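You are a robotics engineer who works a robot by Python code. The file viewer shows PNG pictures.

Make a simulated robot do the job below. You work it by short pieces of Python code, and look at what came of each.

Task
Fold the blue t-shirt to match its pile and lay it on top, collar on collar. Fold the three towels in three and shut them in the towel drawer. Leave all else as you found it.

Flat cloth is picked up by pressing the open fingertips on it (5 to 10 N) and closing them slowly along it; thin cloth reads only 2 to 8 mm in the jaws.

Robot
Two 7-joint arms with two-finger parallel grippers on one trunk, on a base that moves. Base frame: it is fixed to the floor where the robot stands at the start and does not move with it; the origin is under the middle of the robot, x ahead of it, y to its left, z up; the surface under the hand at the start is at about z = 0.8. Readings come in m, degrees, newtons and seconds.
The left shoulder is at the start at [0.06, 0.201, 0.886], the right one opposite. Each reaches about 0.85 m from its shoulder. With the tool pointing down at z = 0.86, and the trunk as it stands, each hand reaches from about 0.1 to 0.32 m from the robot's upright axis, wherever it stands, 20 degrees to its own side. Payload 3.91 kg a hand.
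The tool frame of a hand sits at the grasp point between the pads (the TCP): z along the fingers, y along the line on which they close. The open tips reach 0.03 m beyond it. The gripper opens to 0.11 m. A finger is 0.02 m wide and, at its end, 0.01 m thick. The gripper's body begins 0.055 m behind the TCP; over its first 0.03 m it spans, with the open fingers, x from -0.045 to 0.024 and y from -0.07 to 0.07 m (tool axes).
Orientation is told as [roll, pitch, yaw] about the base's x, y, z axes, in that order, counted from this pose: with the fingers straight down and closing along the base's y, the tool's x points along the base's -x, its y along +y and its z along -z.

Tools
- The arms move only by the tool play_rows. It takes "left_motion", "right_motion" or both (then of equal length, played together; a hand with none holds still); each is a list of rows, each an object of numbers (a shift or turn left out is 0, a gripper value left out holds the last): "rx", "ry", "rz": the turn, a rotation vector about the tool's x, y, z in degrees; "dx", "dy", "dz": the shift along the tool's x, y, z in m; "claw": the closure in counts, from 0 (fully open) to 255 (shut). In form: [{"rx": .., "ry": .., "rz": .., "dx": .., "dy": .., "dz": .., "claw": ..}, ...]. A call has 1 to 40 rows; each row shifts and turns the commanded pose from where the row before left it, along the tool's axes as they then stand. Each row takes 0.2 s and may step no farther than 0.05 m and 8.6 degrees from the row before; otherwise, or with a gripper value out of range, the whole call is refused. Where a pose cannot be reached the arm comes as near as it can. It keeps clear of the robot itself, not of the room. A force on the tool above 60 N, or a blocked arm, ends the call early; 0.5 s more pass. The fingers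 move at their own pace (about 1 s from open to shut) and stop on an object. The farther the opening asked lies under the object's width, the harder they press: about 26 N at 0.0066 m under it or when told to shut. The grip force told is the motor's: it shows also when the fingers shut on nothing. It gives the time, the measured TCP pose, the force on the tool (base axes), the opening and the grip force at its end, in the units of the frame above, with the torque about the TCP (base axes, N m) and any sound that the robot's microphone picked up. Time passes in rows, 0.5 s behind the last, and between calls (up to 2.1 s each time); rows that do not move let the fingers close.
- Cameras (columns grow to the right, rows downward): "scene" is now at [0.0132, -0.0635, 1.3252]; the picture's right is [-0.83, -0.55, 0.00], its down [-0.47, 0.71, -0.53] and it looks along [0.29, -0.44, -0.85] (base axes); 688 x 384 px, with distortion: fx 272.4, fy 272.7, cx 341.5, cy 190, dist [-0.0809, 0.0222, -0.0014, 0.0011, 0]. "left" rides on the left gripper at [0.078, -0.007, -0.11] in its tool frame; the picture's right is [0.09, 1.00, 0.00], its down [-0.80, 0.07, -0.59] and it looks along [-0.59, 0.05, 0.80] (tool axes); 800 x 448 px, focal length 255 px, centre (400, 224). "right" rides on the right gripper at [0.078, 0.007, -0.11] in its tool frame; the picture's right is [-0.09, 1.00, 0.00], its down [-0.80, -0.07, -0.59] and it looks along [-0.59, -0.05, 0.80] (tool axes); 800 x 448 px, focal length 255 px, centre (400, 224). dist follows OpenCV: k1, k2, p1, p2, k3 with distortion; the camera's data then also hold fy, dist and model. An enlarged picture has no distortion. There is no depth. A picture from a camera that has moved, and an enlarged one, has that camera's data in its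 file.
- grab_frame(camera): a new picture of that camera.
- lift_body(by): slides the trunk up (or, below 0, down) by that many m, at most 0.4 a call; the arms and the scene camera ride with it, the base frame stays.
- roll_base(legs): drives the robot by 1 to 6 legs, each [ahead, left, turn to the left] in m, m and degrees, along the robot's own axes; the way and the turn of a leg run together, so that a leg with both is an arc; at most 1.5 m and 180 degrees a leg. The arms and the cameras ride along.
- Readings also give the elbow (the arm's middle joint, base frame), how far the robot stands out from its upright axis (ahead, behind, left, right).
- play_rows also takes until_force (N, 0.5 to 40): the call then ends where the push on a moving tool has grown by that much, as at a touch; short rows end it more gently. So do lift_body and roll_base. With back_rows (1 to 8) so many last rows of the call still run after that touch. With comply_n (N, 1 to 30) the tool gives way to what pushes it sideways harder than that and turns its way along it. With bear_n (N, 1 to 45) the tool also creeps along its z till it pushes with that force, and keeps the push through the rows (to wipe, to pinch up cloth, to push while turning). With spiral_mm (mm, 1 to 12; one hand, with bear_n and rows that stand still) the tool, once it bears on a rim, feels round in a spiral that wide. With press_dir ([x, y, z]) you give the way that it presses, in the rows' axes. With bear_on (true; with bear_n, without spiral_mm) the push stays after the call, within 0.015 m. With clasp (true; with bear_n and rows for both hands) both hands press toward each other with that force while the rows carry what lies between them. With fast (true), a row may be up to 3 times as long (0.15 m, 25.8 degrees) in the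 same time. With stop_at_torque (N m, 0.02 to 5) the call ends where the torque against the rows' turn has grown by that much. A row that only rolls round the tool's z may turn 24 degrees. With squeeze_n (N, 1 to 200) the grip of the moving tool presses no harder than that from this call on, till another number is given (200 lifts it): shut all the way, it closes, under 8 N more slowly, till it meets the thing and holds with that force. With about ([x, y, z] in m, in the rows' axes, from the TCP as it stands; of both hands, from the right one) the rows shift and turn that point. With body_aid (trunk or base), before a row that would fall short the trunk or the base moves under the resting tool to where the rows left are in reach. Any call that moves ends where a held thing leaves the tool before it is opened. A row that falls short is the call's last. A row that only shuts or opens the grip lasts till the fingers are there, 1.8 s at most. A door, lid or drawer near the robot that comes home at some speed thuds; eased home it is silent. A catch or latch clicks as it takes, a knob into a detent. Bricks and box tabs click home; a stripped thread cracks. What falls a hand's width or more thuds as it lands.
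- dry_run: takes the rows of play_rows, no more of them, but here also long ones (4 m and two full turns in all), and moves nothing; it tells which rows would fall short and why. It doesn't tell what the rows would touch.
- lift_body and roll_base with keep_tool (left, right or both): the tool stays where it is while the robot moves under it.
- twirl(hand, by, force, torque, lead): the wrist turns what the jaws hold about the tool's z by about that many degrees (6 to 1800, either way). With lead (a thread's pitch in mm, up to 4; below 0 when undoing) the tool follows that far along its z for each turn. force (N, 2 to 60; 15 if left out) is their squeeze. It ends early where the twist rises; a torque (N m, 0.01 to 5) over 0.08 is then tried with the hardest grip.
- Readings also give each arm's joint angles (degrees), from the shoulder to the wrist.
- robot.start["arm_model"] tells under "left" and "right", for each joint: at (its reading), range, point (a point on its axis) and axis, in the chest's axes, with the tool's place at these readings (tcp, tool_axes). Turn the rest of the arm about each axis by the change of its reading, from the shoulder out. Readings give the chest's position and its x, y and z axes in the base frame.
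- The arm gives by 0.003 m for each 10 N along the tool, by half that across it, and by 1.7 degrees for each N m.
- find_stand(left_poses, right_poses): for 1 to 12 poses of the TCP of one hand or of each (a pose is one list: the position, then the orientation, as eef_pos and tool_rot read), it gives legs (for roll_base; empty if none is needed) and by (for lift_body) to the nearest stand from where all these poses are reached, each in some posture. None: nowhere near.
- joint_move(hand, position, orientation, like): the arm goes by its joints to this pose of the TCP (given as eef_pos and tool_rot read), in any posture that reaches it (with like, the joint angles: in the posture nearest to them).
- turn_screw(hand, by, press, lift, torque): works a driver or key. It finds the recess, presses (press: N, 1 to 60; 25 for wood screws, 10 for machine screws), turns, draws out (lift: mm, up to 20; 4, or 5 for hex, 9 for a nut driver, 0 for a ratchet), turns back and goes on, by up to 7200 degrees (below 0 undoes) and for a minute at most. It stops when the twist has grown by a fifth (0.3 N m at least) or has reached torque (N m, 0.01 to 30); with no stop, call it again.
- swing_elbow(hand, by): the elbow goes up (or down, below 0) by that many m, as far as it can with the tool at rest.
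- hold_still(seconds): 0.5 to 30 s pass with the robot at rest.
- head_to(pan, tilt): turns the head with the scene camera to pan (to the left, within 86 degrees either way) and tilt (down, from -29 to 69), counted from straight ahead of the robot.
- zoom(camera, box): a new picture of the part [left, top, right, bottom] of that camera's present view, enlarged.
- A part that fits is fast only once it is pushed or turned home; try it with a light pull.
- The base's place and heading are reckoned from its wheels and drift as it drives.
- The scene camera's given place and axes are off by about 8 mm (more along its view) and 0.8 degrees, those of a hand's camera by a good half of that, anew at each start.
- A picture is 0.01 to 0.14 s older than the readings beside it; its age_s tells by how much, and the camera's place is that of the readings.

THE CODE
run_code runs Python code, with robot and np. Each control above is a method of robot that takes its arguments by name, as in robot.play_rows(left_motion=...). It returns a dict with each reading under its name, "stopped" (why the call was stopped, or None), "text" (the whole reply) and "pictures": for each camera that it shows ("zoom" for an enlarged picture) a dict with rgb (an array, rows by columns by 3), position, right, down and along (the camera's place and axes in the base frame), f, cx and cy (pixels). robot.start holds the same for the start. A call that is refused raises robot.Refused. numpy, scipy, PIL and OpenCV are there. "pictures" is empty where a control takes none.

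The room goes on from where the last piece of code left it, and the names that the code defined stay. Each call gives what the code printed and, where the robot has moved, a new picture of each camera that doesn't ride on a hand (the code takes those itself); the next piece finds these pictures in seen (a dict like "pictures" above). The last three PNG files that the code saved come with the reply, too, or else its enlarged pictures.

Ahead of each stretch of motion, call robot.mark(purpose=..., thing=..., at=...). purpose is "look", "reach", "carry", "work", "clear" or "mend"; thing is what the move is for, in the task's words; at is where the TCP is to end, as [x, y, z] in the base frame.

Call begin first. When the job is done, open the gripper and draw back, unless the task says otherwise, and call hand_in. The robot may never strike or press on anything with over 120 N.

Request:
begin()

```text
The code runs in /workdir/runs/start0.
time_s: 0.0
left_eef_pos: [0.4398, -0.071, 0.8702]
left_tool_rot: [0.1, 0.1, 0.0]
left_contact_force: [0.0, 0.0, 0.0]
left_moment: [0.0, 0.0, 0.0]
left_gripper_width: 0.11
left_gripper_force: 0.0
left_joint angles: [-43.3, 42.9, -5.0, 78.6, -12.6, 72.0, 44.6]
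left_elbow: [0.227, 0.138, 1.173]
right_eef_pos: [0.3412, -0.4227, 0.8526]
right_tool_rot: [0.0, 0.0, 0.0]
right_contact_force: [0.0, 0.0, 0.0]
right_moment: [0.0, 0.0, 0.0]
right_gripper_width: 0.11
right_gripper_force: 0.1
right_joint angles: [18.2, 3.5, -10.1, 105.1, -19.1, 62.9, -20.8]
right_elbow: [0.08, -0.323, 1.2009]
trunk travel left (down, up): [-0.33, 0.26]
robot x, y, heading: [0.0026, -0.0008, 0.0]
stands out: [0.49, 0.29, 0.3, 0.49]
chest position: [0.0013, -0.001, 0.8857]
chest axes: [[1.0, 0.0, -0.0015], [0.0, 1.0, 0.0012], [0.0015, -0.0012, 1.0]]
head pan, tilt: [-56.3, 58.0]
at 0 s; pictures: scene
```

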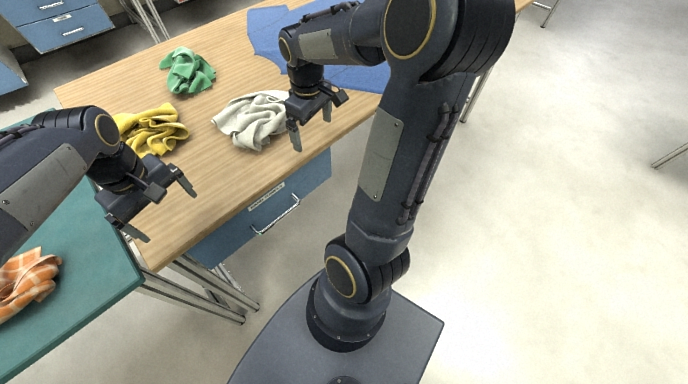

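```python
from PIL import Image
import cv2, json
print(robot.start.keys())
for k,v in robot.start.items():
    if k not in('pictures','text'): print(k, v)
def save(p,name,scale=1):
    im=Image.fromarray(np.asarray(p['rgb']).astype(np.uint8))
    if scale!=1: im=im.resize((int(im.width*scale),int(im.height*scale)),Image.LANCZOS)
    im.save(name)
r=robot.grab_frame(camera='scene'); P=r['pictures']['scene']; print({k:v for k,v in P.items() if k!='rgb'})
save(P,'s.png',2)
for c in('left','right'):
    r=robot.grab_frame(camera=c); save(r['pictures'][c],c+'.png',1.5)
print(r['text'])
```

```text
dict_keys(['stopped', 'text', 'time_s', 'left_eef_pos', 'left_tool_rot', 'left_contact_force', 'left_moment', 'left_gripper_width', 'left_gripper_force', 'left_joint angles', 'left_elbow', 'right_eef_pos', 'right_tool_rot', 'right_contact_force', 'right_moment', 'right_gripper_width', 'right_gripper_force', 'right_joint angles', 'right_elbow', 'trunk travel left (down, up)', 'robot x, y, heading', 'stands out', 'chest position', 'chest axes', 'head pan, tilt', 'pictures', 'arm_model'])
stopped None
time_s 0.0
left_eef_pos [0.4398, -0.071, 0.8702]
left_tool_rot [0.1, 0.1, 0.0]
left_contact_force [0.0, 0.0, 0.0]
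left_moment [0.0, 0.0, 0.0]
left_gripper_width 0.11
left_gripper_force 0.0
left_joint angles [-43.3, 42.9, -5.0, 78.6, -12.6, 72.0, 44.6]
left_elbow [0.227, 0.138, 1.173]
right_eef_pos [0.3412, -0.4227, 0.8526]
right_tool_rot [0.0, 0.0, 0.0]
right_contact_force [0.0, 0.0, 0.0]
right_moment [0.0, 0.0, 0.0]
right_gripper_width 0.11
right_gripper_force 0.1
right_joint angles [18.2, 3.5, -10.1, 105.1, -19.1, 62.9, -20.8]
right_elbow [0.08, -0.323, 1.2009]
trunk travel left (down, up) [-0.33, 0.26]
robot x, y, heading [0.0026, -0.0008, 0.0]
stands out [0.49, 0.29, 0.3, 0.49]
chest position [0.0013, -0.001, 0.8857]
chest axes [[1.0, 0.0, -0.0015], [0.0, 1.0, 0.0012], [0.0015, -0.0012, 1.0]]
head pan, tilt [-56.3, 58.0]
arm_model {'left': {'at': [-43.34, 42.87, -5.04, 78.61, -12.62, 72.01, 44.58], 'range': [[-129.0, 129.0], [-84.0, 118.0], [-147.0, 147.0], [2.0, 152.0], [-164.0, 164.0], [-115.0, 115.0], [-172.0, 172.0]], 'point': [[0.0589, 0.1471, -0.151], [0.0587, 0.2024, 0.0001], [0.1087, 0.1835, 0.0862], [0.2255, 0.1394, 0.2872], [0.2932, 0.0728, 0.2565], [0.437, -0.0689, 0.1912], [0.4371, -0.0689, 0.1212]], 'axis': [[-0.0014, 0.344, 0.939], [0.6867, 0.6829, -0.2492], [-0.4936, 0.1864, -0.8495], [0.6372, 0.7423, -0.2073], [-0.6778, 0.6677, 0.3079], [0.7019, 0.7122, 0.0005], [-0.0011, 0.0004, 1.0]], 'slides': [False, False, False, False, False, False, False], 'tcp': [0.4372, -0.069, -0.0138], 'tool_axes': [[-1.0, 0.0, -0.0011], [0.0, 1.0, -0.0003], [0.0011, -0.0004, -1.0]]}, 'right': {'at': [18.17, 3.53, -10.13, 105.11, -19.12, 62.89, -20.77], 'range': [[-129.0, 129.0], [-84.0, 118.0], [-147.0, 147.0], [2.0, 152.0], [-164.0, 164.0], [-115.0, 115.0], [-172.0, 172.0]], 'point': [[0.0589, -0.1454, -0.1507], [0.0587, -0.2004, 0.0005], [0.0645, -0.2368, 0.095], [0.078, -0.3218, 0.3154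], [0.1612, -0.3533, 0.2702], [0.3381, -0.4204, 0.1741], [0.3383, -0.4205, 0.1041]], 'axis': [[0.0014, 0.3418, -0.9398], [0.3113, 0.8929, 0.3252], [0.0572, -0.3592, 0.9315], [0.4734, 0.8312, 0.2915], [0.8337, -0.3159, -0.4529], [0.3541, 0.9352, -0.0005], [0.0027, -0.0016, -1.0]], 'slides': [False, False, False, False, False, False, False], 'tcp': [0.3387, -0.4207, -0.0309], 'tool_axes': [[-1.0, -0.0005, -0.0027], [-0.0005, 1.0, -0.0016], [0.0027, -0.0016, -1.0]]}}
{'position': array([ 0.0132, -0.0635,  1.3252]), 'right': array([-8.321e-01, -5.547e-01,  6.000e-04]), 'down': array([-0.4712,  0.7064, -0.5282]), 'along': array([ 0.2925, -0.4398, -0.8491]), 'f': 272.4, 'cx': 341.5, 'cy': 190.0, 'fy': 272.7, 'dist': array([-0.0809,  0.0222, -0.0014,  0.0011,  0.    ]), 'model': 'radial', 'age_s': 0.08}
taken
at 0 s; pictures: s.png, left.png, right.png
```

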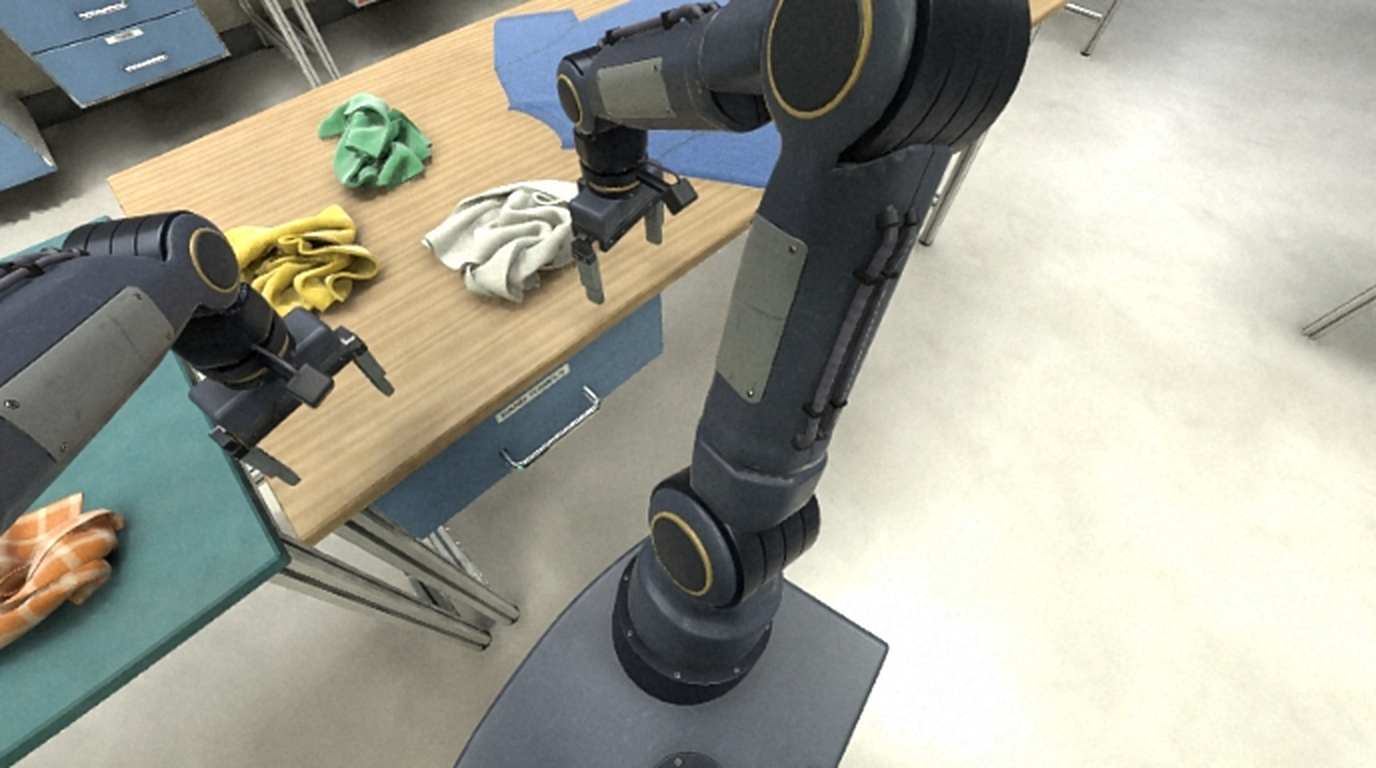

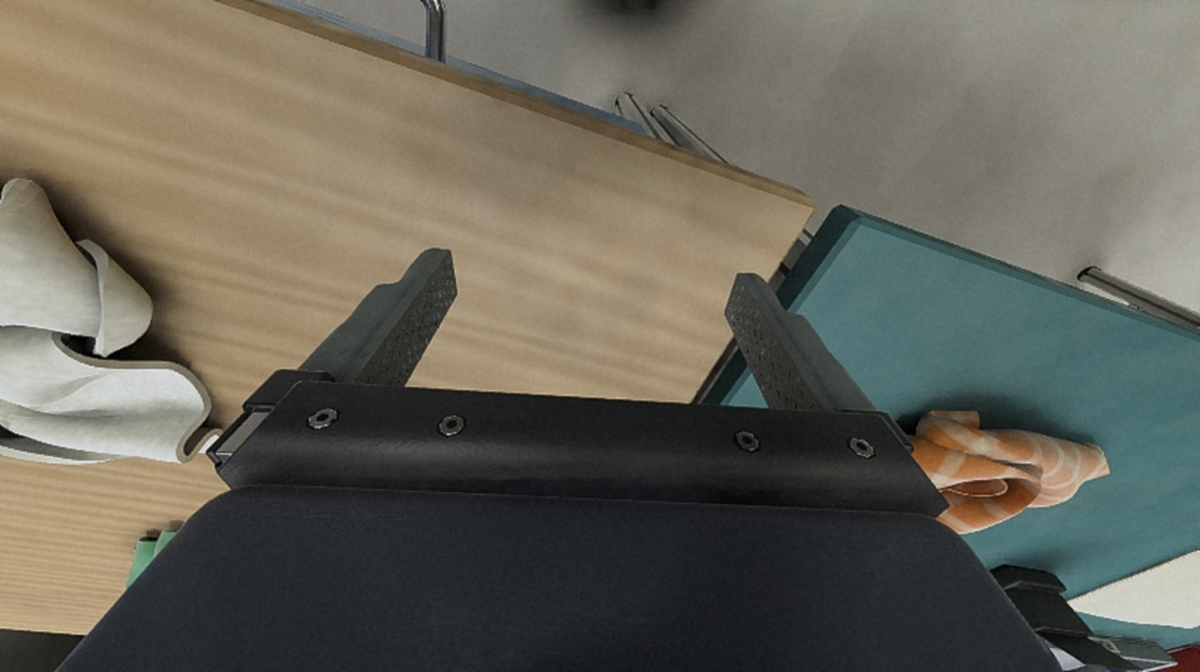

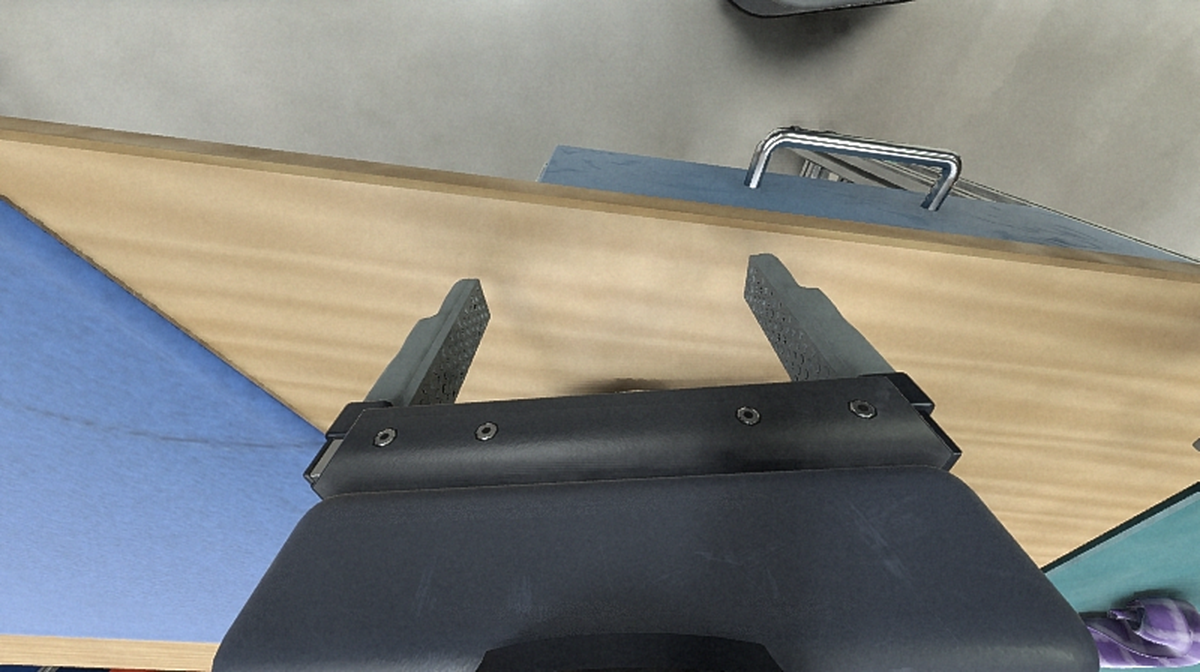

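```python
r=robot.zoom(camera='scene',box=[225,165,315,245]); save(r['pictures']['zoom'],'z.png')
print({k:v for k,v in r['pictures']['zoom'].items() if k!='rgb'}, r['pictures']['zoom']['rgb'].shape)
robot.mark(purpose='look',thing='the tables, the t-shirt and its pile',at=[0.34,-0.42,0.85])
r=robot.head_to(pan=-62,tilt=28); print(r['text'])
S1=robot.grab_frame(camera='scene')['pictures']['scene']; save(S1,'s1.png',2)
```

```text
{'position': array([ 0.0132, -0.0635,  1.3252]), 'right': array([-8.321e-01, -5.547e-01,  6.000e-04]), 'down': array([-0.4712,  0.7064, -0.5282]), 'along': array([ 0.2925, -0.4398, -0.8491]), 'f': 1278.9, 'cx': 685.2, 'cy': 118.6, 'age_s': 0.08} (382, 688, 3)
time_s: 1.4
left_eef_pos: [0.4401, -0.071, 0.8704]
left_tool_rot: [0.2, 0.2, 0.0]
left_contact_force: [0.1, 0.0, -0.3]
left_moment: [0.0, 0.01, 0.0]
left_gripper_width: 0.11
left_gripper_force: 0.1
left_joint angles: [-43.3, 42.9, -5.0, 78.4, -12.6, 72.2, 44.5]
left_elbow: [0.228, 0.138, 1.173]
right_eef_pos: [0.3415, -0.4227, 0.8526]
right_tool_rot: [0.1, 0.1, 0.0]
right_contact_force: [0.1, 0.0, 0.1]
right_moment: [0.0, 0.01, 0.0]
right_gripper_width: 0.11
right_gripper_force: 0.1
right_joint angles: [18.2, 3.6, -10.1, 105.0, -19.1, 63.0, -20.8]
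right_elbow: [0.08, -0.323, 1.2009]
trunk travel left (down, up): [-0.33, 0.26]
robot x, y, heading: [0.0026, -0.0008, 0.0]
stands out: [0.49, 0.29, 0.3, 0.49]
chest position: [0.0013, -0.001, 0.8857]
chest axes: [[1.0, 0.0, -0.0015], [0.0, 1.0, 0.0012], [0.0015, -0.0012, 1.0]]
head pan, tilt: [-62.0, 28.1]
at 1 s; pictures: scene, z.png, s1.png
```

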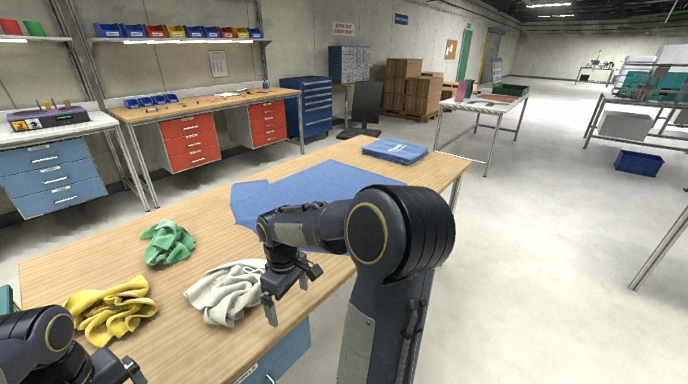

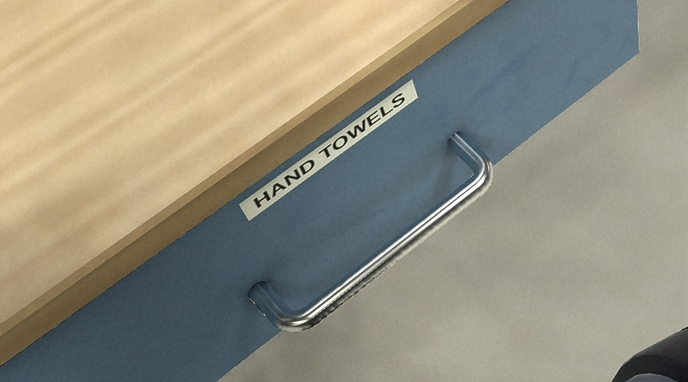

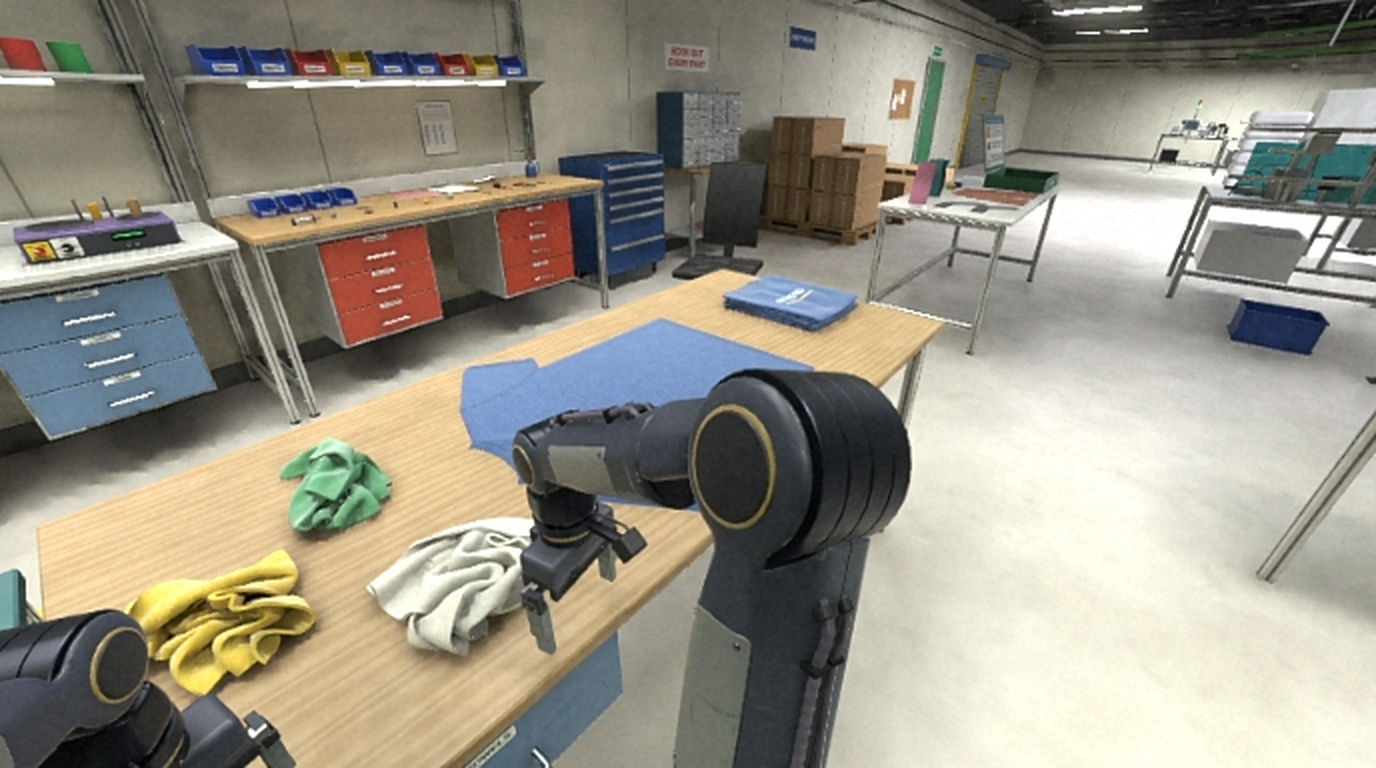

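```python
r=robot.zoom(camera='scene',box=[345,125,445,181]); Zp=r['pictures']['zoom']; save(Zp,'z1.png',1.5)
r=robot.zoom(camera='scene',box=[215,140,445,268]); Zs=r['pictures']['zoom']; save(Zs,'z2.png',1.5)
robot.mark(purpose='look',thing='the cloths on the green table',at=[0.44,-0.07,0.87])
r=robot.head_to(pan=15,tilt=35)
S2=robot.grab_frame(camera='scene')['pictures']['scene']; save(S2,'s2.png',2)
```

```text
at 3 s; pictures: scene, z1.png, z2.png, s2.png
```

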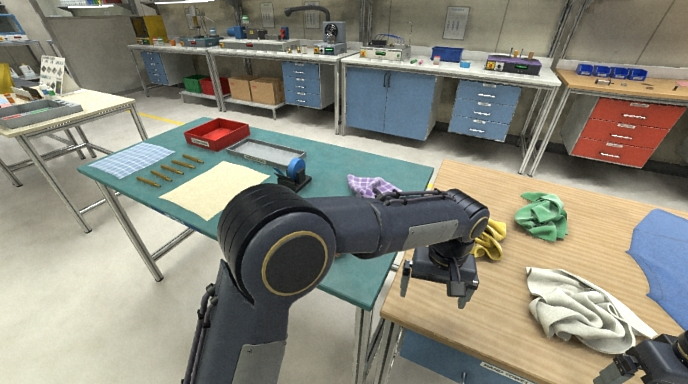

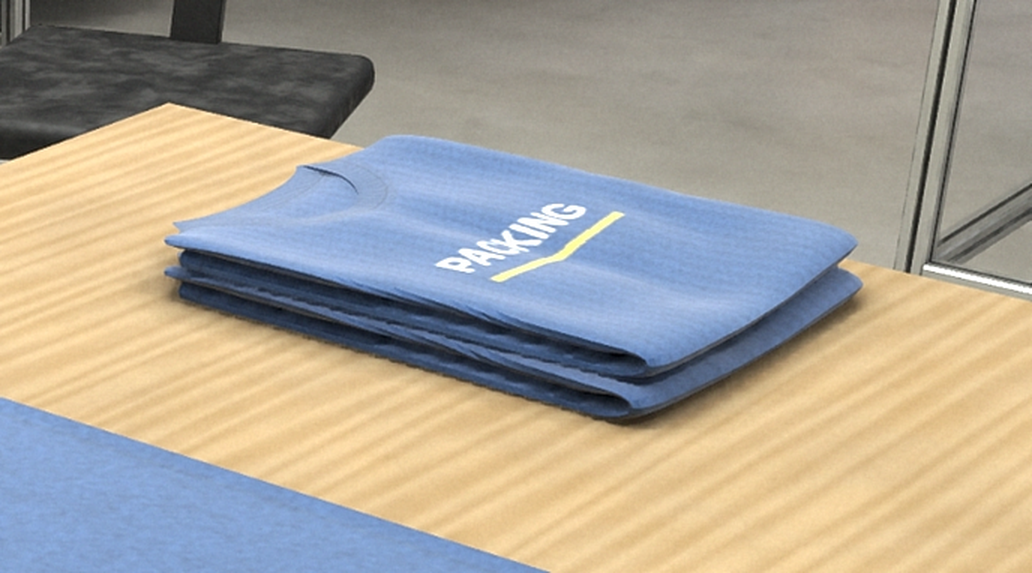

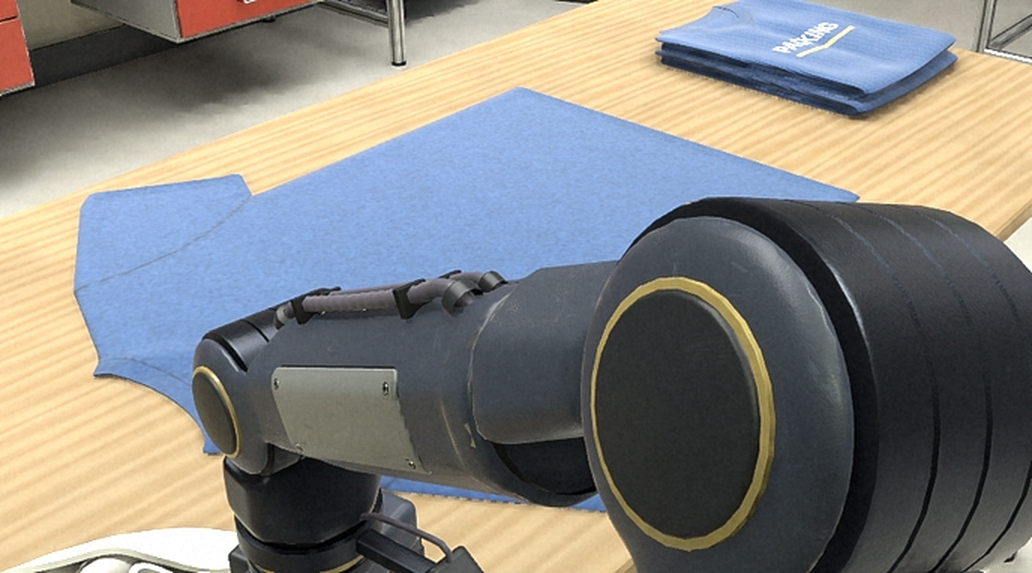

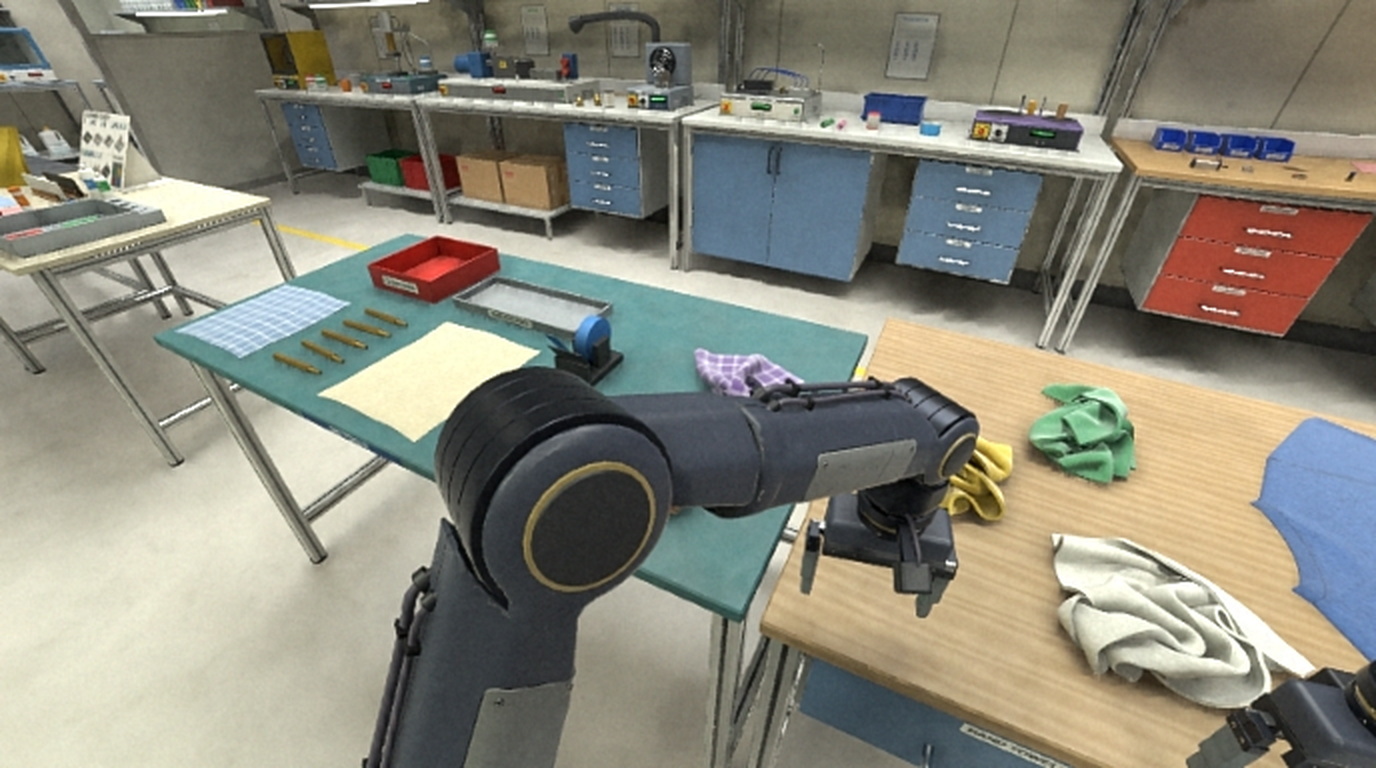

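```python
from scipy.spatial.transform import Rotation as Rot
from PIL import ImageDraw
def project(P,X):
    X=np.asarray(X,float); d=X-np.asarray(P['position'])
    z=d@np.asarray(P['along']); x=d@np.asarray(P['right'])/z; y=d@np.asarray(P['down'])/z
    fy=P.get('fy',P['f'])
    ok=z>0.01
    if P.get('dist') is not None:
        k1,k2,p1,p2,k3=P['dist']; r2=x*x+y*y; g=1+k1*r2+k2*r2**2+k3*r2**3
        x,y=x*g+2*p1*x*y+p2*(r2+2*x*x), y*g+p1*(r2+2*y*y)+2*p2*x*y
    u=P['f']*x+P['cx']; v=fy*y+P['cy']
    return np.stack([np.where(ok,u,-1e4),np.where(ok,v,-1e4)],-1)
def ray(P,u,v):
    fy=P.get('fy',P['f'])
    x=(u-P['cx'])/P['f']; y=(v-P['cy'])/fy
    if P.get('dist') is not None:
        k1,k2,p1,p2,k3=P['dist']; x0,y0=x,y
        for _ in range(30):
            r2=x*x+y*y; g=1+k1*r2+k2*r2**2+k3*r2**3
            x=(x0-(2*p1*x*y+p2*(r2+2*x*x)))/g; y=(y0-(p1*(r2+2*y*y)+2*p2*x*y))/g
    d=np.asarray(P['along'])+x*np.asarray(P['right'])+y*np.asarray(P['down'])
    return d/np.linalg.norm(d)
def onz(P,u,v,z=0.8):
    d=ray(P,u,v); o=np.asarray(P['position']); return o+d*(z-o[2])/d[2]
def tri(obs):
    A=np.zeros((3,3)); b=np.zeros(3)
    for P,u,v in obs:
        d=ray(P,u,v); M=np.eye(3)-np.outer(d,d); A+=M; b+=M@np.asarray(P['position'])
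    X=np.linalg.solve(A,b)
    return X,[np.linalg.norm(np.cross(X-np.asarray(P['position']),ray(P,u,v))) for P,u,v in obs]
def ortho(P,xr,yr,z=0.8,res=0.002,grid=0.1,name=None):
    # image up = +x, image left = +y
    xs=np.arange(xr[1],xr[0],-res); ys=np.arange(yr[1],yr[0],-res)
    X,Y=np.meshgrid(xs,ys,indexing='ij')
    uv=project(P,np.stack([X,Y,np.full_like(X,z)],-1)).astype(np.float32)
    im=cv2.remap(np.asarray(P['rgb']).astype(np.uint8),uv[...,0],uv[...,1],cv2.INTER_CUBIC)
    I=Image.fromarray(im); D=ImageDraw.Draw(I,'RGBA')
    if grid:
        for gx in np.arange(np.ceil(xr[0]/grid)*grid,xr[1],grid):
            r_=(xr[1]-gx)/res; D.line([(0,r_),(I.width,r_)],fill=(255,0,0,70)); D.text((2,r_),'%.2f'%gx,fill=(255,0,0,255))
        for gy in np.arange(np.ceil(yr[0]/grid)*grid,yr[1],grid):
            c=(yr[1]-gy)/res; D.line([(c,0),(c,I.height)],fill=(255,0,0,70)); D.text((c+2,2),'%.2f'%gy,fill=(255,0,0,255))
    if name: I.save(name)
    return I
ortho(S1,(-0.2,1.3),(-2.2,0.2),res=0.002,name='o1.png')
ortho(P,(0,1.2),(-1.4,0.4),res=0.0015,name='o0.png')
ortho(S2,(0,1.2),(-1.0,0.8),res=0.0015,name='o2.png')
```

```text
at 3 s; pictures: o1.png, o0.png, o2.png
```

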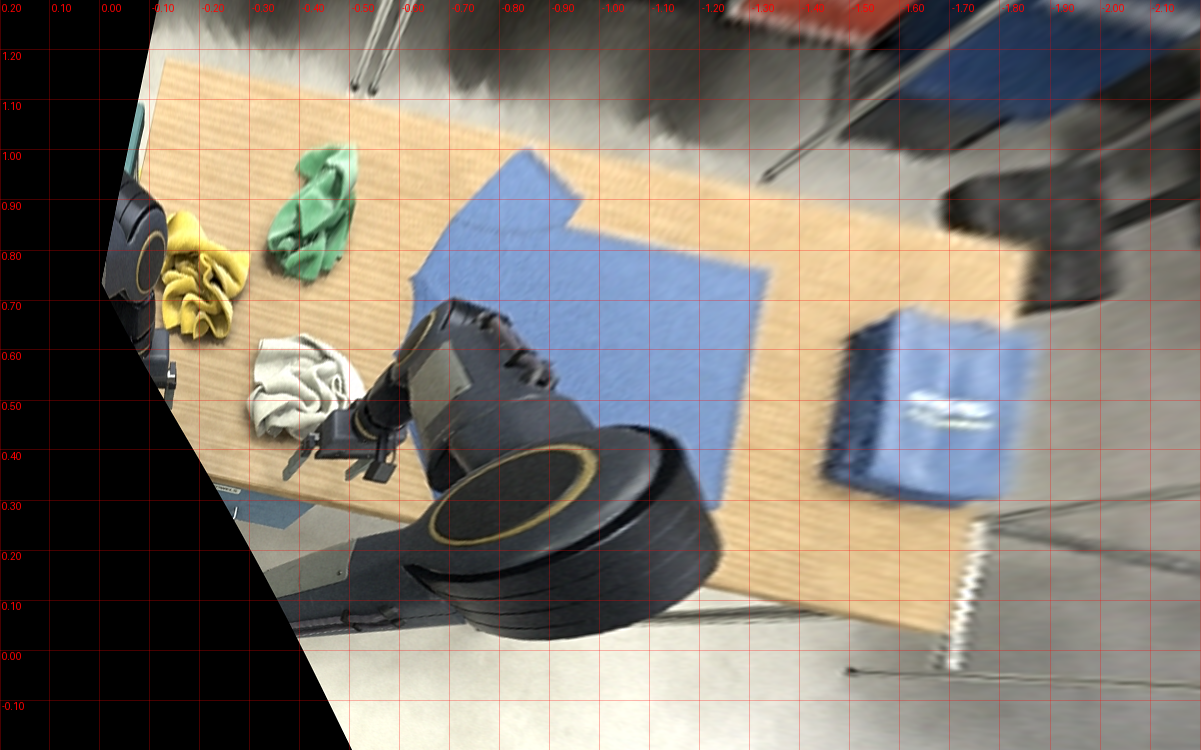

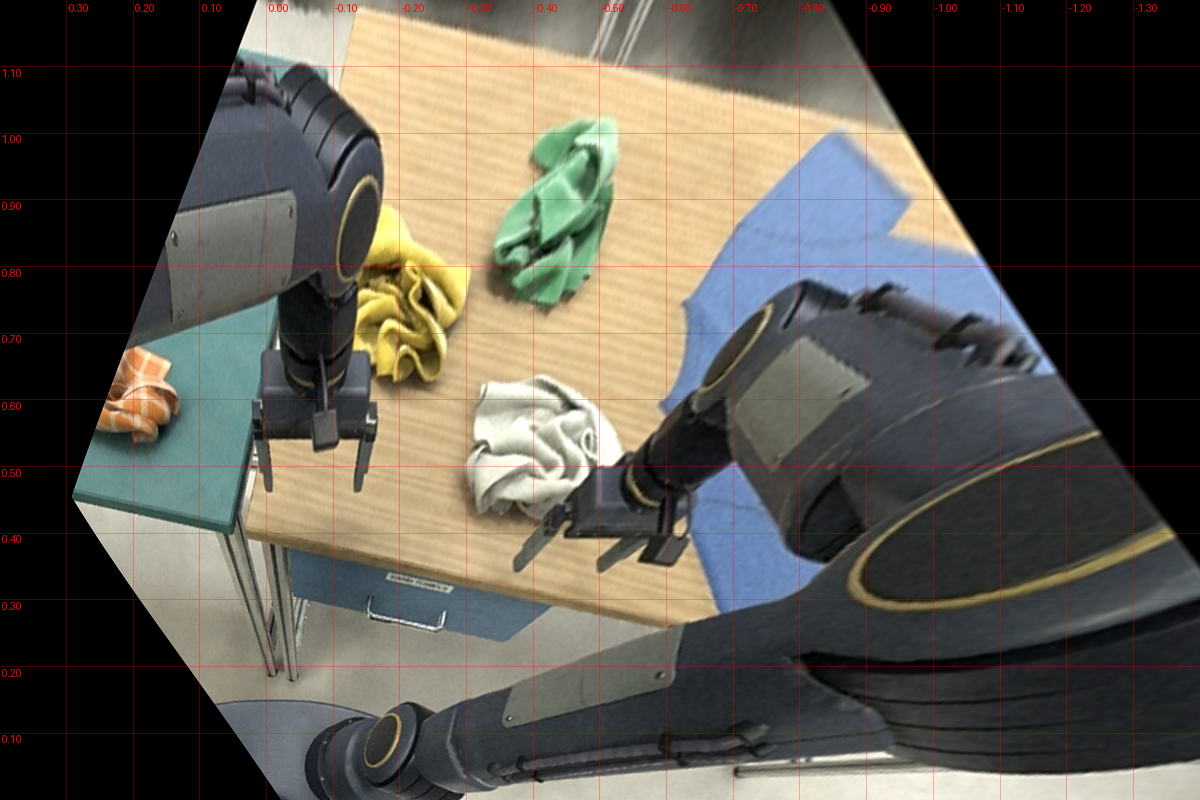

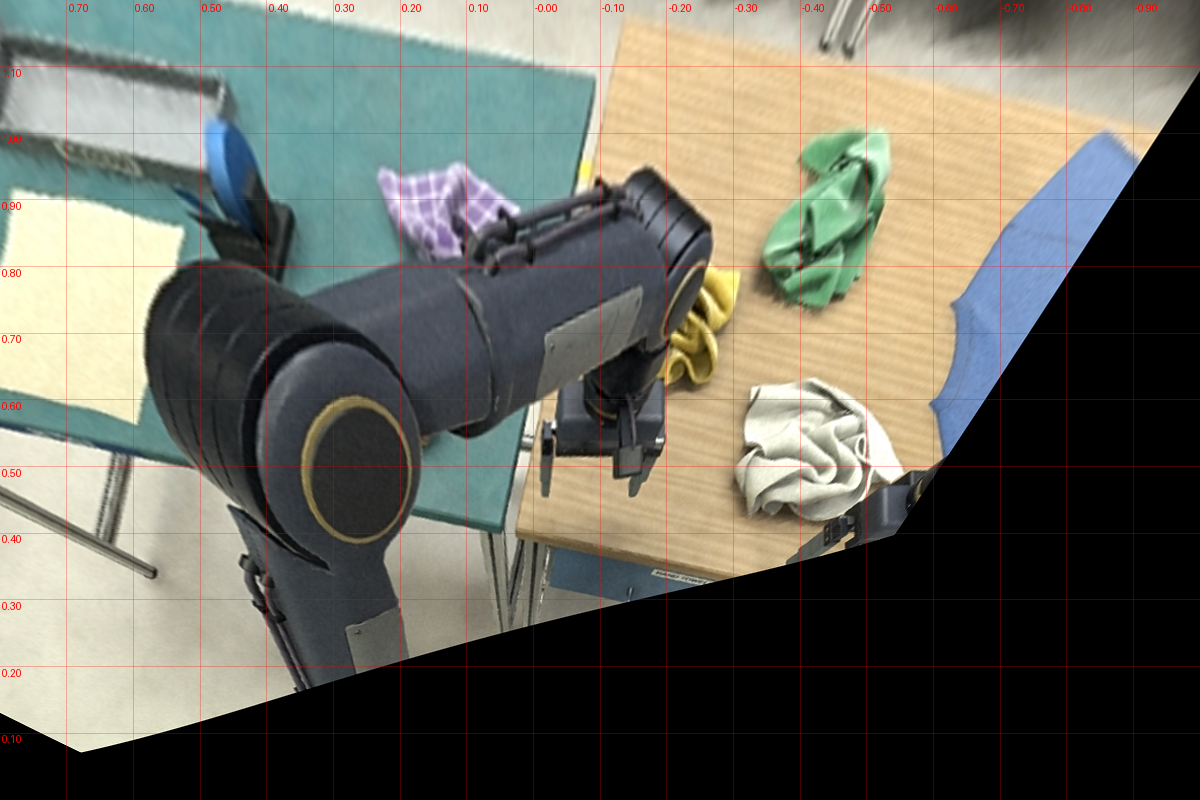

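```python
AM=robot.start['arm_model']
R0=np.diag([-1.,1,-1])
def rpy2R(r): return Rot.from_euler('xyz',r,degrees=True).as_matrix()@R0
def R2rpy(R): return Rot.from_matrix(R@R0.T).as_euler('xyz',degrees=True)
def fk_chest(h,q,allp=False):
    m=AM[h]; R=np.eye(3); t=np.zeros(3); pts=[]; axs=[]
    for i in range(7):
        a=np.array(m['axis'][i]); a/=np.linalg.norm(a); p=np.array(m['point'][i])
        pts.append(R@p+t); axs.append(R@a)
        Ri=Rot.from_rotvec(a*np.radians(q[i]-m['at'][i])).as_matrix()
        t=R@(p-Ri@p)+t; R=R@Ri
    pos=R@np.array(m['tcp'])+t; Rt=R@np.array(m['tool_axes']).T
    return (pos,Rt,np.array(pts),np.array(axs)) if allp else (pos,Rt)
print(fk_chest('left',np.zeros(7),True))
HL=robot.grab_frame(camera='left')['pictures']['left']; HR=robot.grab_frame(camera='right')['pictures']['right']
print({k:v for k,v in HL.items() if k!='rgb'})
# table corner near-left
print(tri([(P,304/2,541/2),(HL,814/1.5,207/1.5),(S2,761/2,627/2)]))
# base in hand cams
for z in (0.05,0.2,0.3):
    print(z,[onz(HR,u/1.5,v/1.5,z).round(3) for u,v in[(728,0),(745,14),(775,17),(915,0)]], onz(HL,625/1.5,15/1.5,z).round(3))
for z in (0.65,0.7,0.735):
    print(z,[onz(P,u/2,v/2,z).round(3) for u,v in[(457,765),(520,660),(600,575),(640,545),(787,578),(887,647),(836,765)]])
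r=robot.zoom(camera='right',box=[440,0,660,123]); save(r['pictures']['zoom'],'z1.png',1)
r=robot.zoom(camera='left',box=[330,0,560,150]); save(r['pictures']['zoom'],'z2.png',1)
```

```text
(array([0.05758959, 0.49653415, 0.80286   ]), array([[ 9.99999514e-01,  6.49178522e-04, -1.32701616e-03],
       [-1.52689495e-04,  9.38948867e-01,  3.43963138e-01],
       [ 1.46918011e-03, -3.44056235e-01,  9.38982944e-01]]), array([[ 5.89000000e-02,  1.47100000e-01, -1.51000000e-01],
       [ 5.87285946e-02,  2.02429528e-01,  8.92252394e-05],
       [ 5.85869313e-02,  2.37268345e-01,  9.52556938e-02],
       [ 5.82816721e-02,  3.18673146e-01,  3.17429534e-01],
       [ 5.81103360e-02,  3.53062625e-01,  4.11124114e-01],
       [ 5.78098672e-02,  4.26031026e-01,  6.10365029e-01],
       [ 5.77202705e-02,  4.50142336e-01,  6.76081440e-01]]), array([[-1.39995873e-03,  3.43989859e-01,  9.38972320e-01],
       [ 5.10201484e-04,  9.38958716e-01, -3.44029461e-01],
       [ 1.30262420e-03, -3.43999003e-01, -9.38969110e-01],
       [ 5.02305147e-04,  9.38989224e-01, -3.43946196e-01],
       [ 1.26862132e-03, -3.44029302e-01, -9.38958056e-01],
       [ 6.01953014e-04,  9.38978833e-01, -3.43974403e-01],
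       [ 1.32701525e-03, -3.43962902e-01, -9.38982301e-01]]))
{'position': array([ 0.3621, -0.078 ,  0.9817]), 'right': array([-0.086 ,  0.9963,  0.0058]), 'down': array([0.8027, 0.0658, 0.5927]), 'along': array([ 0.5902,  0.0557, -0.8054]), 'f': 254.8, 'cx': 400.0, 'cy': 224.0, 'age_s': 0.076}
(array([0.40796886, 0.02947844, 0.79484509]), [np.float64(0.003057272355739334), np.float64(0.004864792021937597), np.float64(0.006066922989531825)])
0.05 [array([ 0.206, -0.175,  0.05 ]), array([ 0.228, -0.142,  0.05 ]), array([ 0.237, -0.086,  0.05 ]), array([0.236, 0.162, 0.05 ])] [ 0.298 -0.031  0.05 ]
0.2 [array([ 0.215, -0.214,  0.2  ]), array([ 0.234, -0.187,  0.2  ]), array([ 0.242, -0.14 ,  0.2  ]), array([0.24 , 0.067, 0.2  ])] [ 0.308 -0.039  0.2  ]
0.3 [array([ 0.221, -0.241,  0.3  ]), array([ 0.238, -0.217,  0.3  ]), array([ 0.244, -0.176,  0.3  ]), array([0.243, 0.004, 0.3  ])] [ 0.315 -0.044  0.3  ]
0.65 [array([0.179, 0.115, 0.65 ]), array([ 0.193, -0.   ,  0.65 ]), array([ 0.176, -0.127,  0.65 ]), array([ 0.157, -0.184,  0.65 ]), array([-0.014, -0.249,  0.65 ]), array([-0.148, -0.243,  0.65 ]), array([-0.15 , -0.107,  0.65 ])]
0.7 [array([0.167, 0.102, 0.7  ]), array([ 0.179, -0.005,  0.7  ]), array([ 0.164, -0.122,  0.7  ]), array([ 0.146, -0.175,  0.7  ]), array([-0.012, -0.235,  0.7  ]), array([-0.136, -0.23 ,  0.7  ]), array([-0.138, -0.104,  0.7  ])]
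0.735 [array([0.158, 0.093, 0.735]), array([ 0.17 , -0.008,  0.735]), array([ 0.155, -0.119,  0.735]), array([ 0.139, -0.169,  0.735]), array([-0.011, -0.226,  0.735]), array([-0.128, -0.221,  0.735]), array([-0.129, -0.102,  0.735])]
at 3 s; pictures: z1.png, z2.png
```

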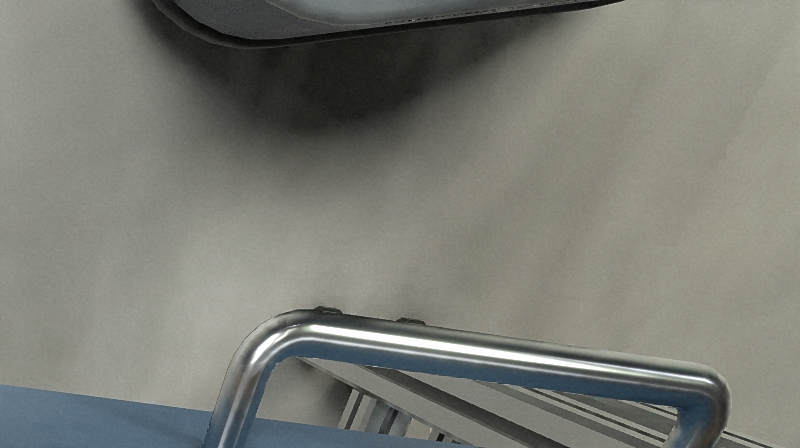

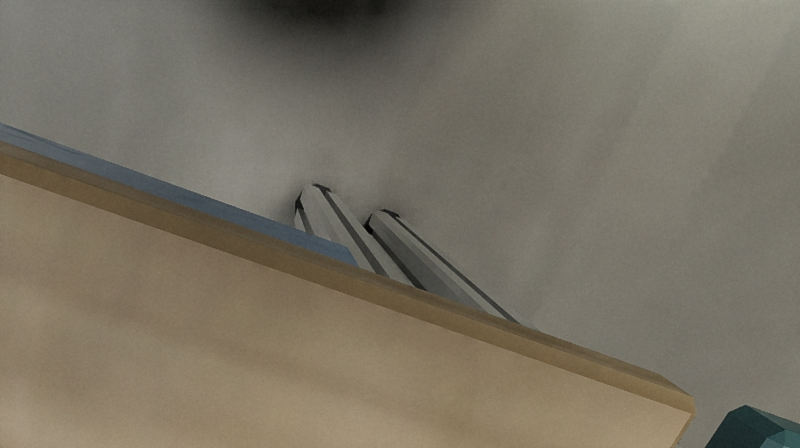

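```python
e=[onz(S1,u/2,v/2,0.797) for u,v in[(944,322),(38,527),(722,270)]]
c0=onz(P,304/2,541/2,0.797)
print(c0,e)
d=e[0]-c0; th=np.degrees(np.arctan2(d[1],d[0]))+90; print(th,np.linalg.norm(d))
d=e[2]-e[1]; print(np.degrees(np.arctan2(d[1],d[0]))+90,np.linalg.norm(d))
TH=-11.9
def Rz(a): return Rot.from_euler('z',a,degrees=True).as_matrix()
T0=np.array([0.400,0.030,0])
def t2b(p): return T0+Rz(TH)@np.asarray(p,float)
def b2t(p): return Rz(TH).T@(np.asarray(p,float)-T0)
for n,(u,v) in dict(collarfar=(470,447),hemfar=(661,318),hemnear=(815,368),sleevetip=(465,368),sleeve2=(534,358),armpit=(539,367),pile_nl=(812,333),pile_fl=(724,306),pile_nr=(857,305)).items():
    print(n,b2t(onz(S1,u/2,v/2,0.8)).round(3))
print(b2t([0,0,0]))
ST={'r':robot.start}
def upd(r):
    if 'left_eef_pos' in r: ST['r']=r
    return r
def pose(h):
    r=ST['r']; return np.array(r[h+'_eef_pos'],float), rpy2R(r[h+'_tool_rot'])
def brief(r=None):
    r=r or ST['r']
    print('t',r['time_s'],'stopped',r['stopped'],'base',r['robot x, y, heading'],'chest z',r['chest position'][2])
    for h in('left','right'):
        print(' ',h,'T',b2t(r[h+'_eef_pos']).round(4),'rot',r[h+'_tool_rot'],'F',r[h+'_contact_force'],'w',r[h+'_gripper_width'],'g',r[h+'_gripper_force'],'q',r[h+'_joint angles'],'elb',b2t(r[h+'_elbow']).round(2))
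    keys=('time_s','left_','right_','trunk travel','robot x','stands out','chest ','head pan')
    ex=[l for l in r['text'].split('\n') if not l.startswith(keys)]
    if ex: print('  >>',' | '.join(ex))
def TR(yaw=0,pitch=0,roll=0):
    # tool orientation in table frame -> base. pitch>0: fingers point along the yawed +u
    return Rz(TH+yaw)@Rot.from_euler('y',-pitch,degrees=True).as_matrix()@Rot.from_euler('x',roll,degrees=True).as_matrix()@R0
def claw(w): return int(np.clip(round(255*(1-w/0.11)),0,255))
def rows_from(p0,R_0,path):
    rows=[]; p,R=p0,R_0
    for (p1,R1,c) in path:
        dp=R.T@(p1-p); rv=Rot.from_matrix(R.T@R1).as_rotvec(degrees=True)
        row=dict(dx=float(dp[0]),dy=float(dp[1]),dz=float(dp[2]),rx=float(rv[0]),ry=float(rv[1]),rz=float(rv[2]))
        if c is not None: row['claw']=int(c)
        rows.append(row); p,R=p1,R1
    return rows
from scipy.spatial.transform import Slerp
from scipy.interpolate import PchipInterpolator, CubicSpline
def plan(way,step=0.04,astep=7.5,n=None,ease=True):
    """way: {hand:[(pos_base,R,width or None),...]} equal counts; smooth through the points; returns {hand:path}"""
    hs=list(way); K=len(way[hs[0]]); pts={}; seg=np.zeros(K)
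    for h in hs:
        p,R=pose(h); ps=[p]+[np.asarray(w[0],float) for w in way[h]]; Rs=[R]
        for w in way[h]: Rs.append(Rs[-1] if w[1] is None else w[1])
        pts[h]=(np.array(ps),Rs)
        for k in range(K):
            seg[k]=max(seg[k],np.linalg.norm(ps[k+1]-ps[k])/step,np.degrees(Rot.from_matrix(Rs[k].T@Rs[k+1]).magnitude())/astep,0.3)
    s=np.r_[0,np.cumsum(seg)]
    N=n or int(np.ceil(s[-1]*(1.15 if ease else 1)))
    while True:
        t=np.arange(1,N+1)/N
        if ease and N>3: t=0.6*t+0.4*(0.5-0.5*np.cos(np.pi*t))
        t=np.clip(t*s[-1],0,s[-1]); out={}; ok=True
        for h in hs:
            ps,Rs=pts[h]; Pp=PchipInterpolator(s,ps)(t); Rr=Slerp(s,Rot.from_matrix(np.array(Rs)))(t).as_matrix()
            path=[]
            for i in range(N):
                k=min(K-1,max(0,np.searchsorted(s,t[i]-1e-9)-1)); w=way[h][k][2] if len(way[h][k])>2 else None
                path.append((Pp[i],Rr[i],None if w is None else claw(w)))
            out[h]=path
            for r_ in rows_from(ps[0],Rs[0],path):
                if np.linalg.norm([r_['dx'],r_['dy'],r_['dz']])>0.049 or np.linalg.norm([r_['rx'],r_['ry'],r_['rz']])>8.5: ok=False
        if ok: return out
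        N+=1
def mk(paths,a=0,b=40):
    return {h+'_motion':rows_from(*pose(h),paths[h][a:b]) for h in paths}
def dry(way,**k):
    paths=plan(way,**k); n=len(next(iter(paths.values())))
    if n>40:
        idx=np.unique(np.linspace(0,n-1,40).round().astype(int)); paths={h:[paths[h][i] for i in idx] for h in paths}
    print('rows',n,robot.dry_run(**mk(paths))['text'])
def go(way,step=0.04,astep=7.5,n=None,ease=True,quiet=False,**kw):
    paths=plan(way,step,astep,n,ease); N=len(next(iter(paths.values())))
    for a in range(0,N,40):
        r=upd(robot.play_rows(**mk(paths,a,a+40),**kw))
        if r['stopped']: break
    if not quiet: brief(r)
    return r
def cam(c='scene'): return robot.grab_frame(camera=c)['pictures'][c]
def orthoT(P,ur,vr,z=0.8,res=0.0015,grid=0.1,name=None,marks=()):
    us=np.arange(ur[1],ur[0],-res); vs=np.arange(vr[1],vr[0],-res)
    U,V=np.meshgrid(us,vs,indexing='ij')
    X=np.stack([U,V,np.full_like(U,z)],-1)@Rz(TH).T+T0
    uv=project(P,X).astype(np.float32)
    im=cv2.remap(np.asarray(P['rgb']).astype(np.uint8),uv[...,0],uv[...,1],cv2.INTER_CUBIC)
    I=Image.fromarray(im); D=ImageDraw.Draw(I,'RGBA')
    if grid:
        for gx in np.arange(np.ceil(ur[0]/grid)*grid,ur[1],grid):
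            r_=(ur[1]-gx)/res; D.line([(0,r_),(I.width,r_)],fill=(255,0,0,60)); D.text((2,r_),'%.2f'%gx,fill=(255,0,0,255))
        for gy in np.arange(np.ceil(vr[0]/grid)*grid,vr[1],grid):
            c=(vr[1]-gy)/res; D.line([(c,0),(c,I.height)],fill=(255,0,0,60)); D.text((c+2,2),'%.2f'%gy,fill=(255,0,0,255))
    for m in marks:
        c=(vr[1]-m[1])/res; r_=(ur[1]-m[0])/res; D.ellipse([c-3,r_-3,c+3,r_+3],outline=(255,0,255,255))
    if name: I.save(name)
    return I
orthoT(S1,(-0.1,0.9),(-2,0.1),res=0.0017,name='o1.png')
```

```text
[0.40570258 0.03207283 0.797     ] [array([ 0.03136124, -1.69816567,  0.797     ]), array([ 1.18296214, -0.13085515,  0.797     ]), array([ 0.79460884, -1.84641084,  0.797     ])]
-12.207925531099946 1.7702702292970247
-12.755168260845082 1.7589626524475512
collarfar [ 0.47  -0.566  0.8  ]
hemfar [ 0.624 -1.261  0.8  ]
hemnear [ 0.14  -1.259  0.8  ]
sleevetip [ 0.769 -0.732  0.8  ]
sleeve2 [ 0.687 -0.87   0.8  ]
armpit [ 0.638 -0.848  0.8  ]
pile_nl [ 0.245 -1.441  0.8  ]
pile_fl [ 0.545 -1.454  0.8  ]
pile_nr [ 0.243 -1.724  0.8  ]
[-0.38521747 -0.11183694  0.        ]
at 3 s; pictures: o1.png
```

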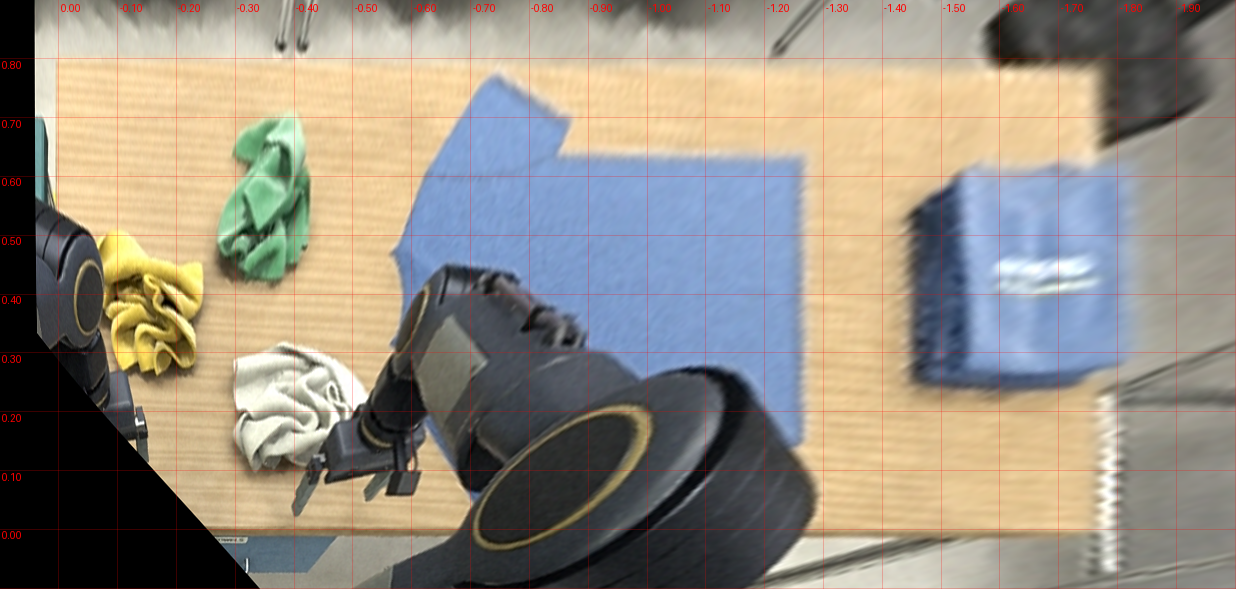

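```python
TH=-12.2; T0=np.array([0.403,0.031,0])
def drive(u,v,yaw=0,**kw):
    x,y,hd=ST['r']['robot x, y, heading']; tgt=t2b([u,v,0]); turn=TH+yaw-hd
    d=Rz(-hd)@(tgt-np.array([x,y,0])); a=np.radians(turn)
    k=1 if abs(a)<1e-4 else (a/2)/np.sin(a/2)
    d=Rz(-turn/2)@d*k
    r=upd(robot.roll_base(legs=[[float(d[0]),float(d[1]),float(turn)]],**kw)); brief(r)
    print('base in T',b2t([*r['robot x, y, heading'][:2],0]).round(3)); return r
robot.mark(purpose='reach',thing='the blue t-shirt',at=t2b([0.08,-0.76,1.0]).round(3).tolist())
r=upd(robot.lift_body(by=0.18)); brief()
drive(-0.40,-1.02)
r=upd(robot.head_to(pan=0,tilt=50))
```

```text
t 6.0 stopped None base [0.0026, -0.0008, 0.0] chest z 1.0656
  left T [ 0.0574 -0.0924  1.0493] rot [0.2, 0.2, 0.0] F [-0.2, -0.5, -0.4] w 0.11 g 0.0 q [-43.3, 42.9, -5.0, 78.7, -12.6, 72.0, 44.7] elb [-0.19  0.07  1.35]
  right T [ 0.0359 -0.4568  1.0316] rot [0.1, 0.0, 0.0] F [0.1, 0.1, 0.2] w 0.11 g 0.0 q [18.0, 3.7, -10.5, 105.1, -19.0, 62.8, -20.9] elb [-0.24 -0.41  1.38]
t 10.8 stopped None base [-0.2103, -0.899, -12.2] chest z 1.0656
  left T [ 0.0396 -1.1101  1.0499] rot [0.1, 0.2, -12.3] F [0.0, 0.2, 0.4] w 0.11 g 0.1 q [-43.2, 42.9, -5.0, 78.6, -12.6, 72.1, 44.5] elb [-0.17 -0.9   1.35]
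  right T [-0.0596 -1.4616  1.033 ] rot [0.1, 0.1, -12.2] F [0.2, 0.4, 0.2] w 0.11 g 0.1 q [17.8, 3.5, -10.3, 105.1, -19.1, 63.0, -20.7] elb [-0.32 -1.36  1.38]
base in T [-0.403 -1.039  0.   ]
at 12 s; pictures: scene
```

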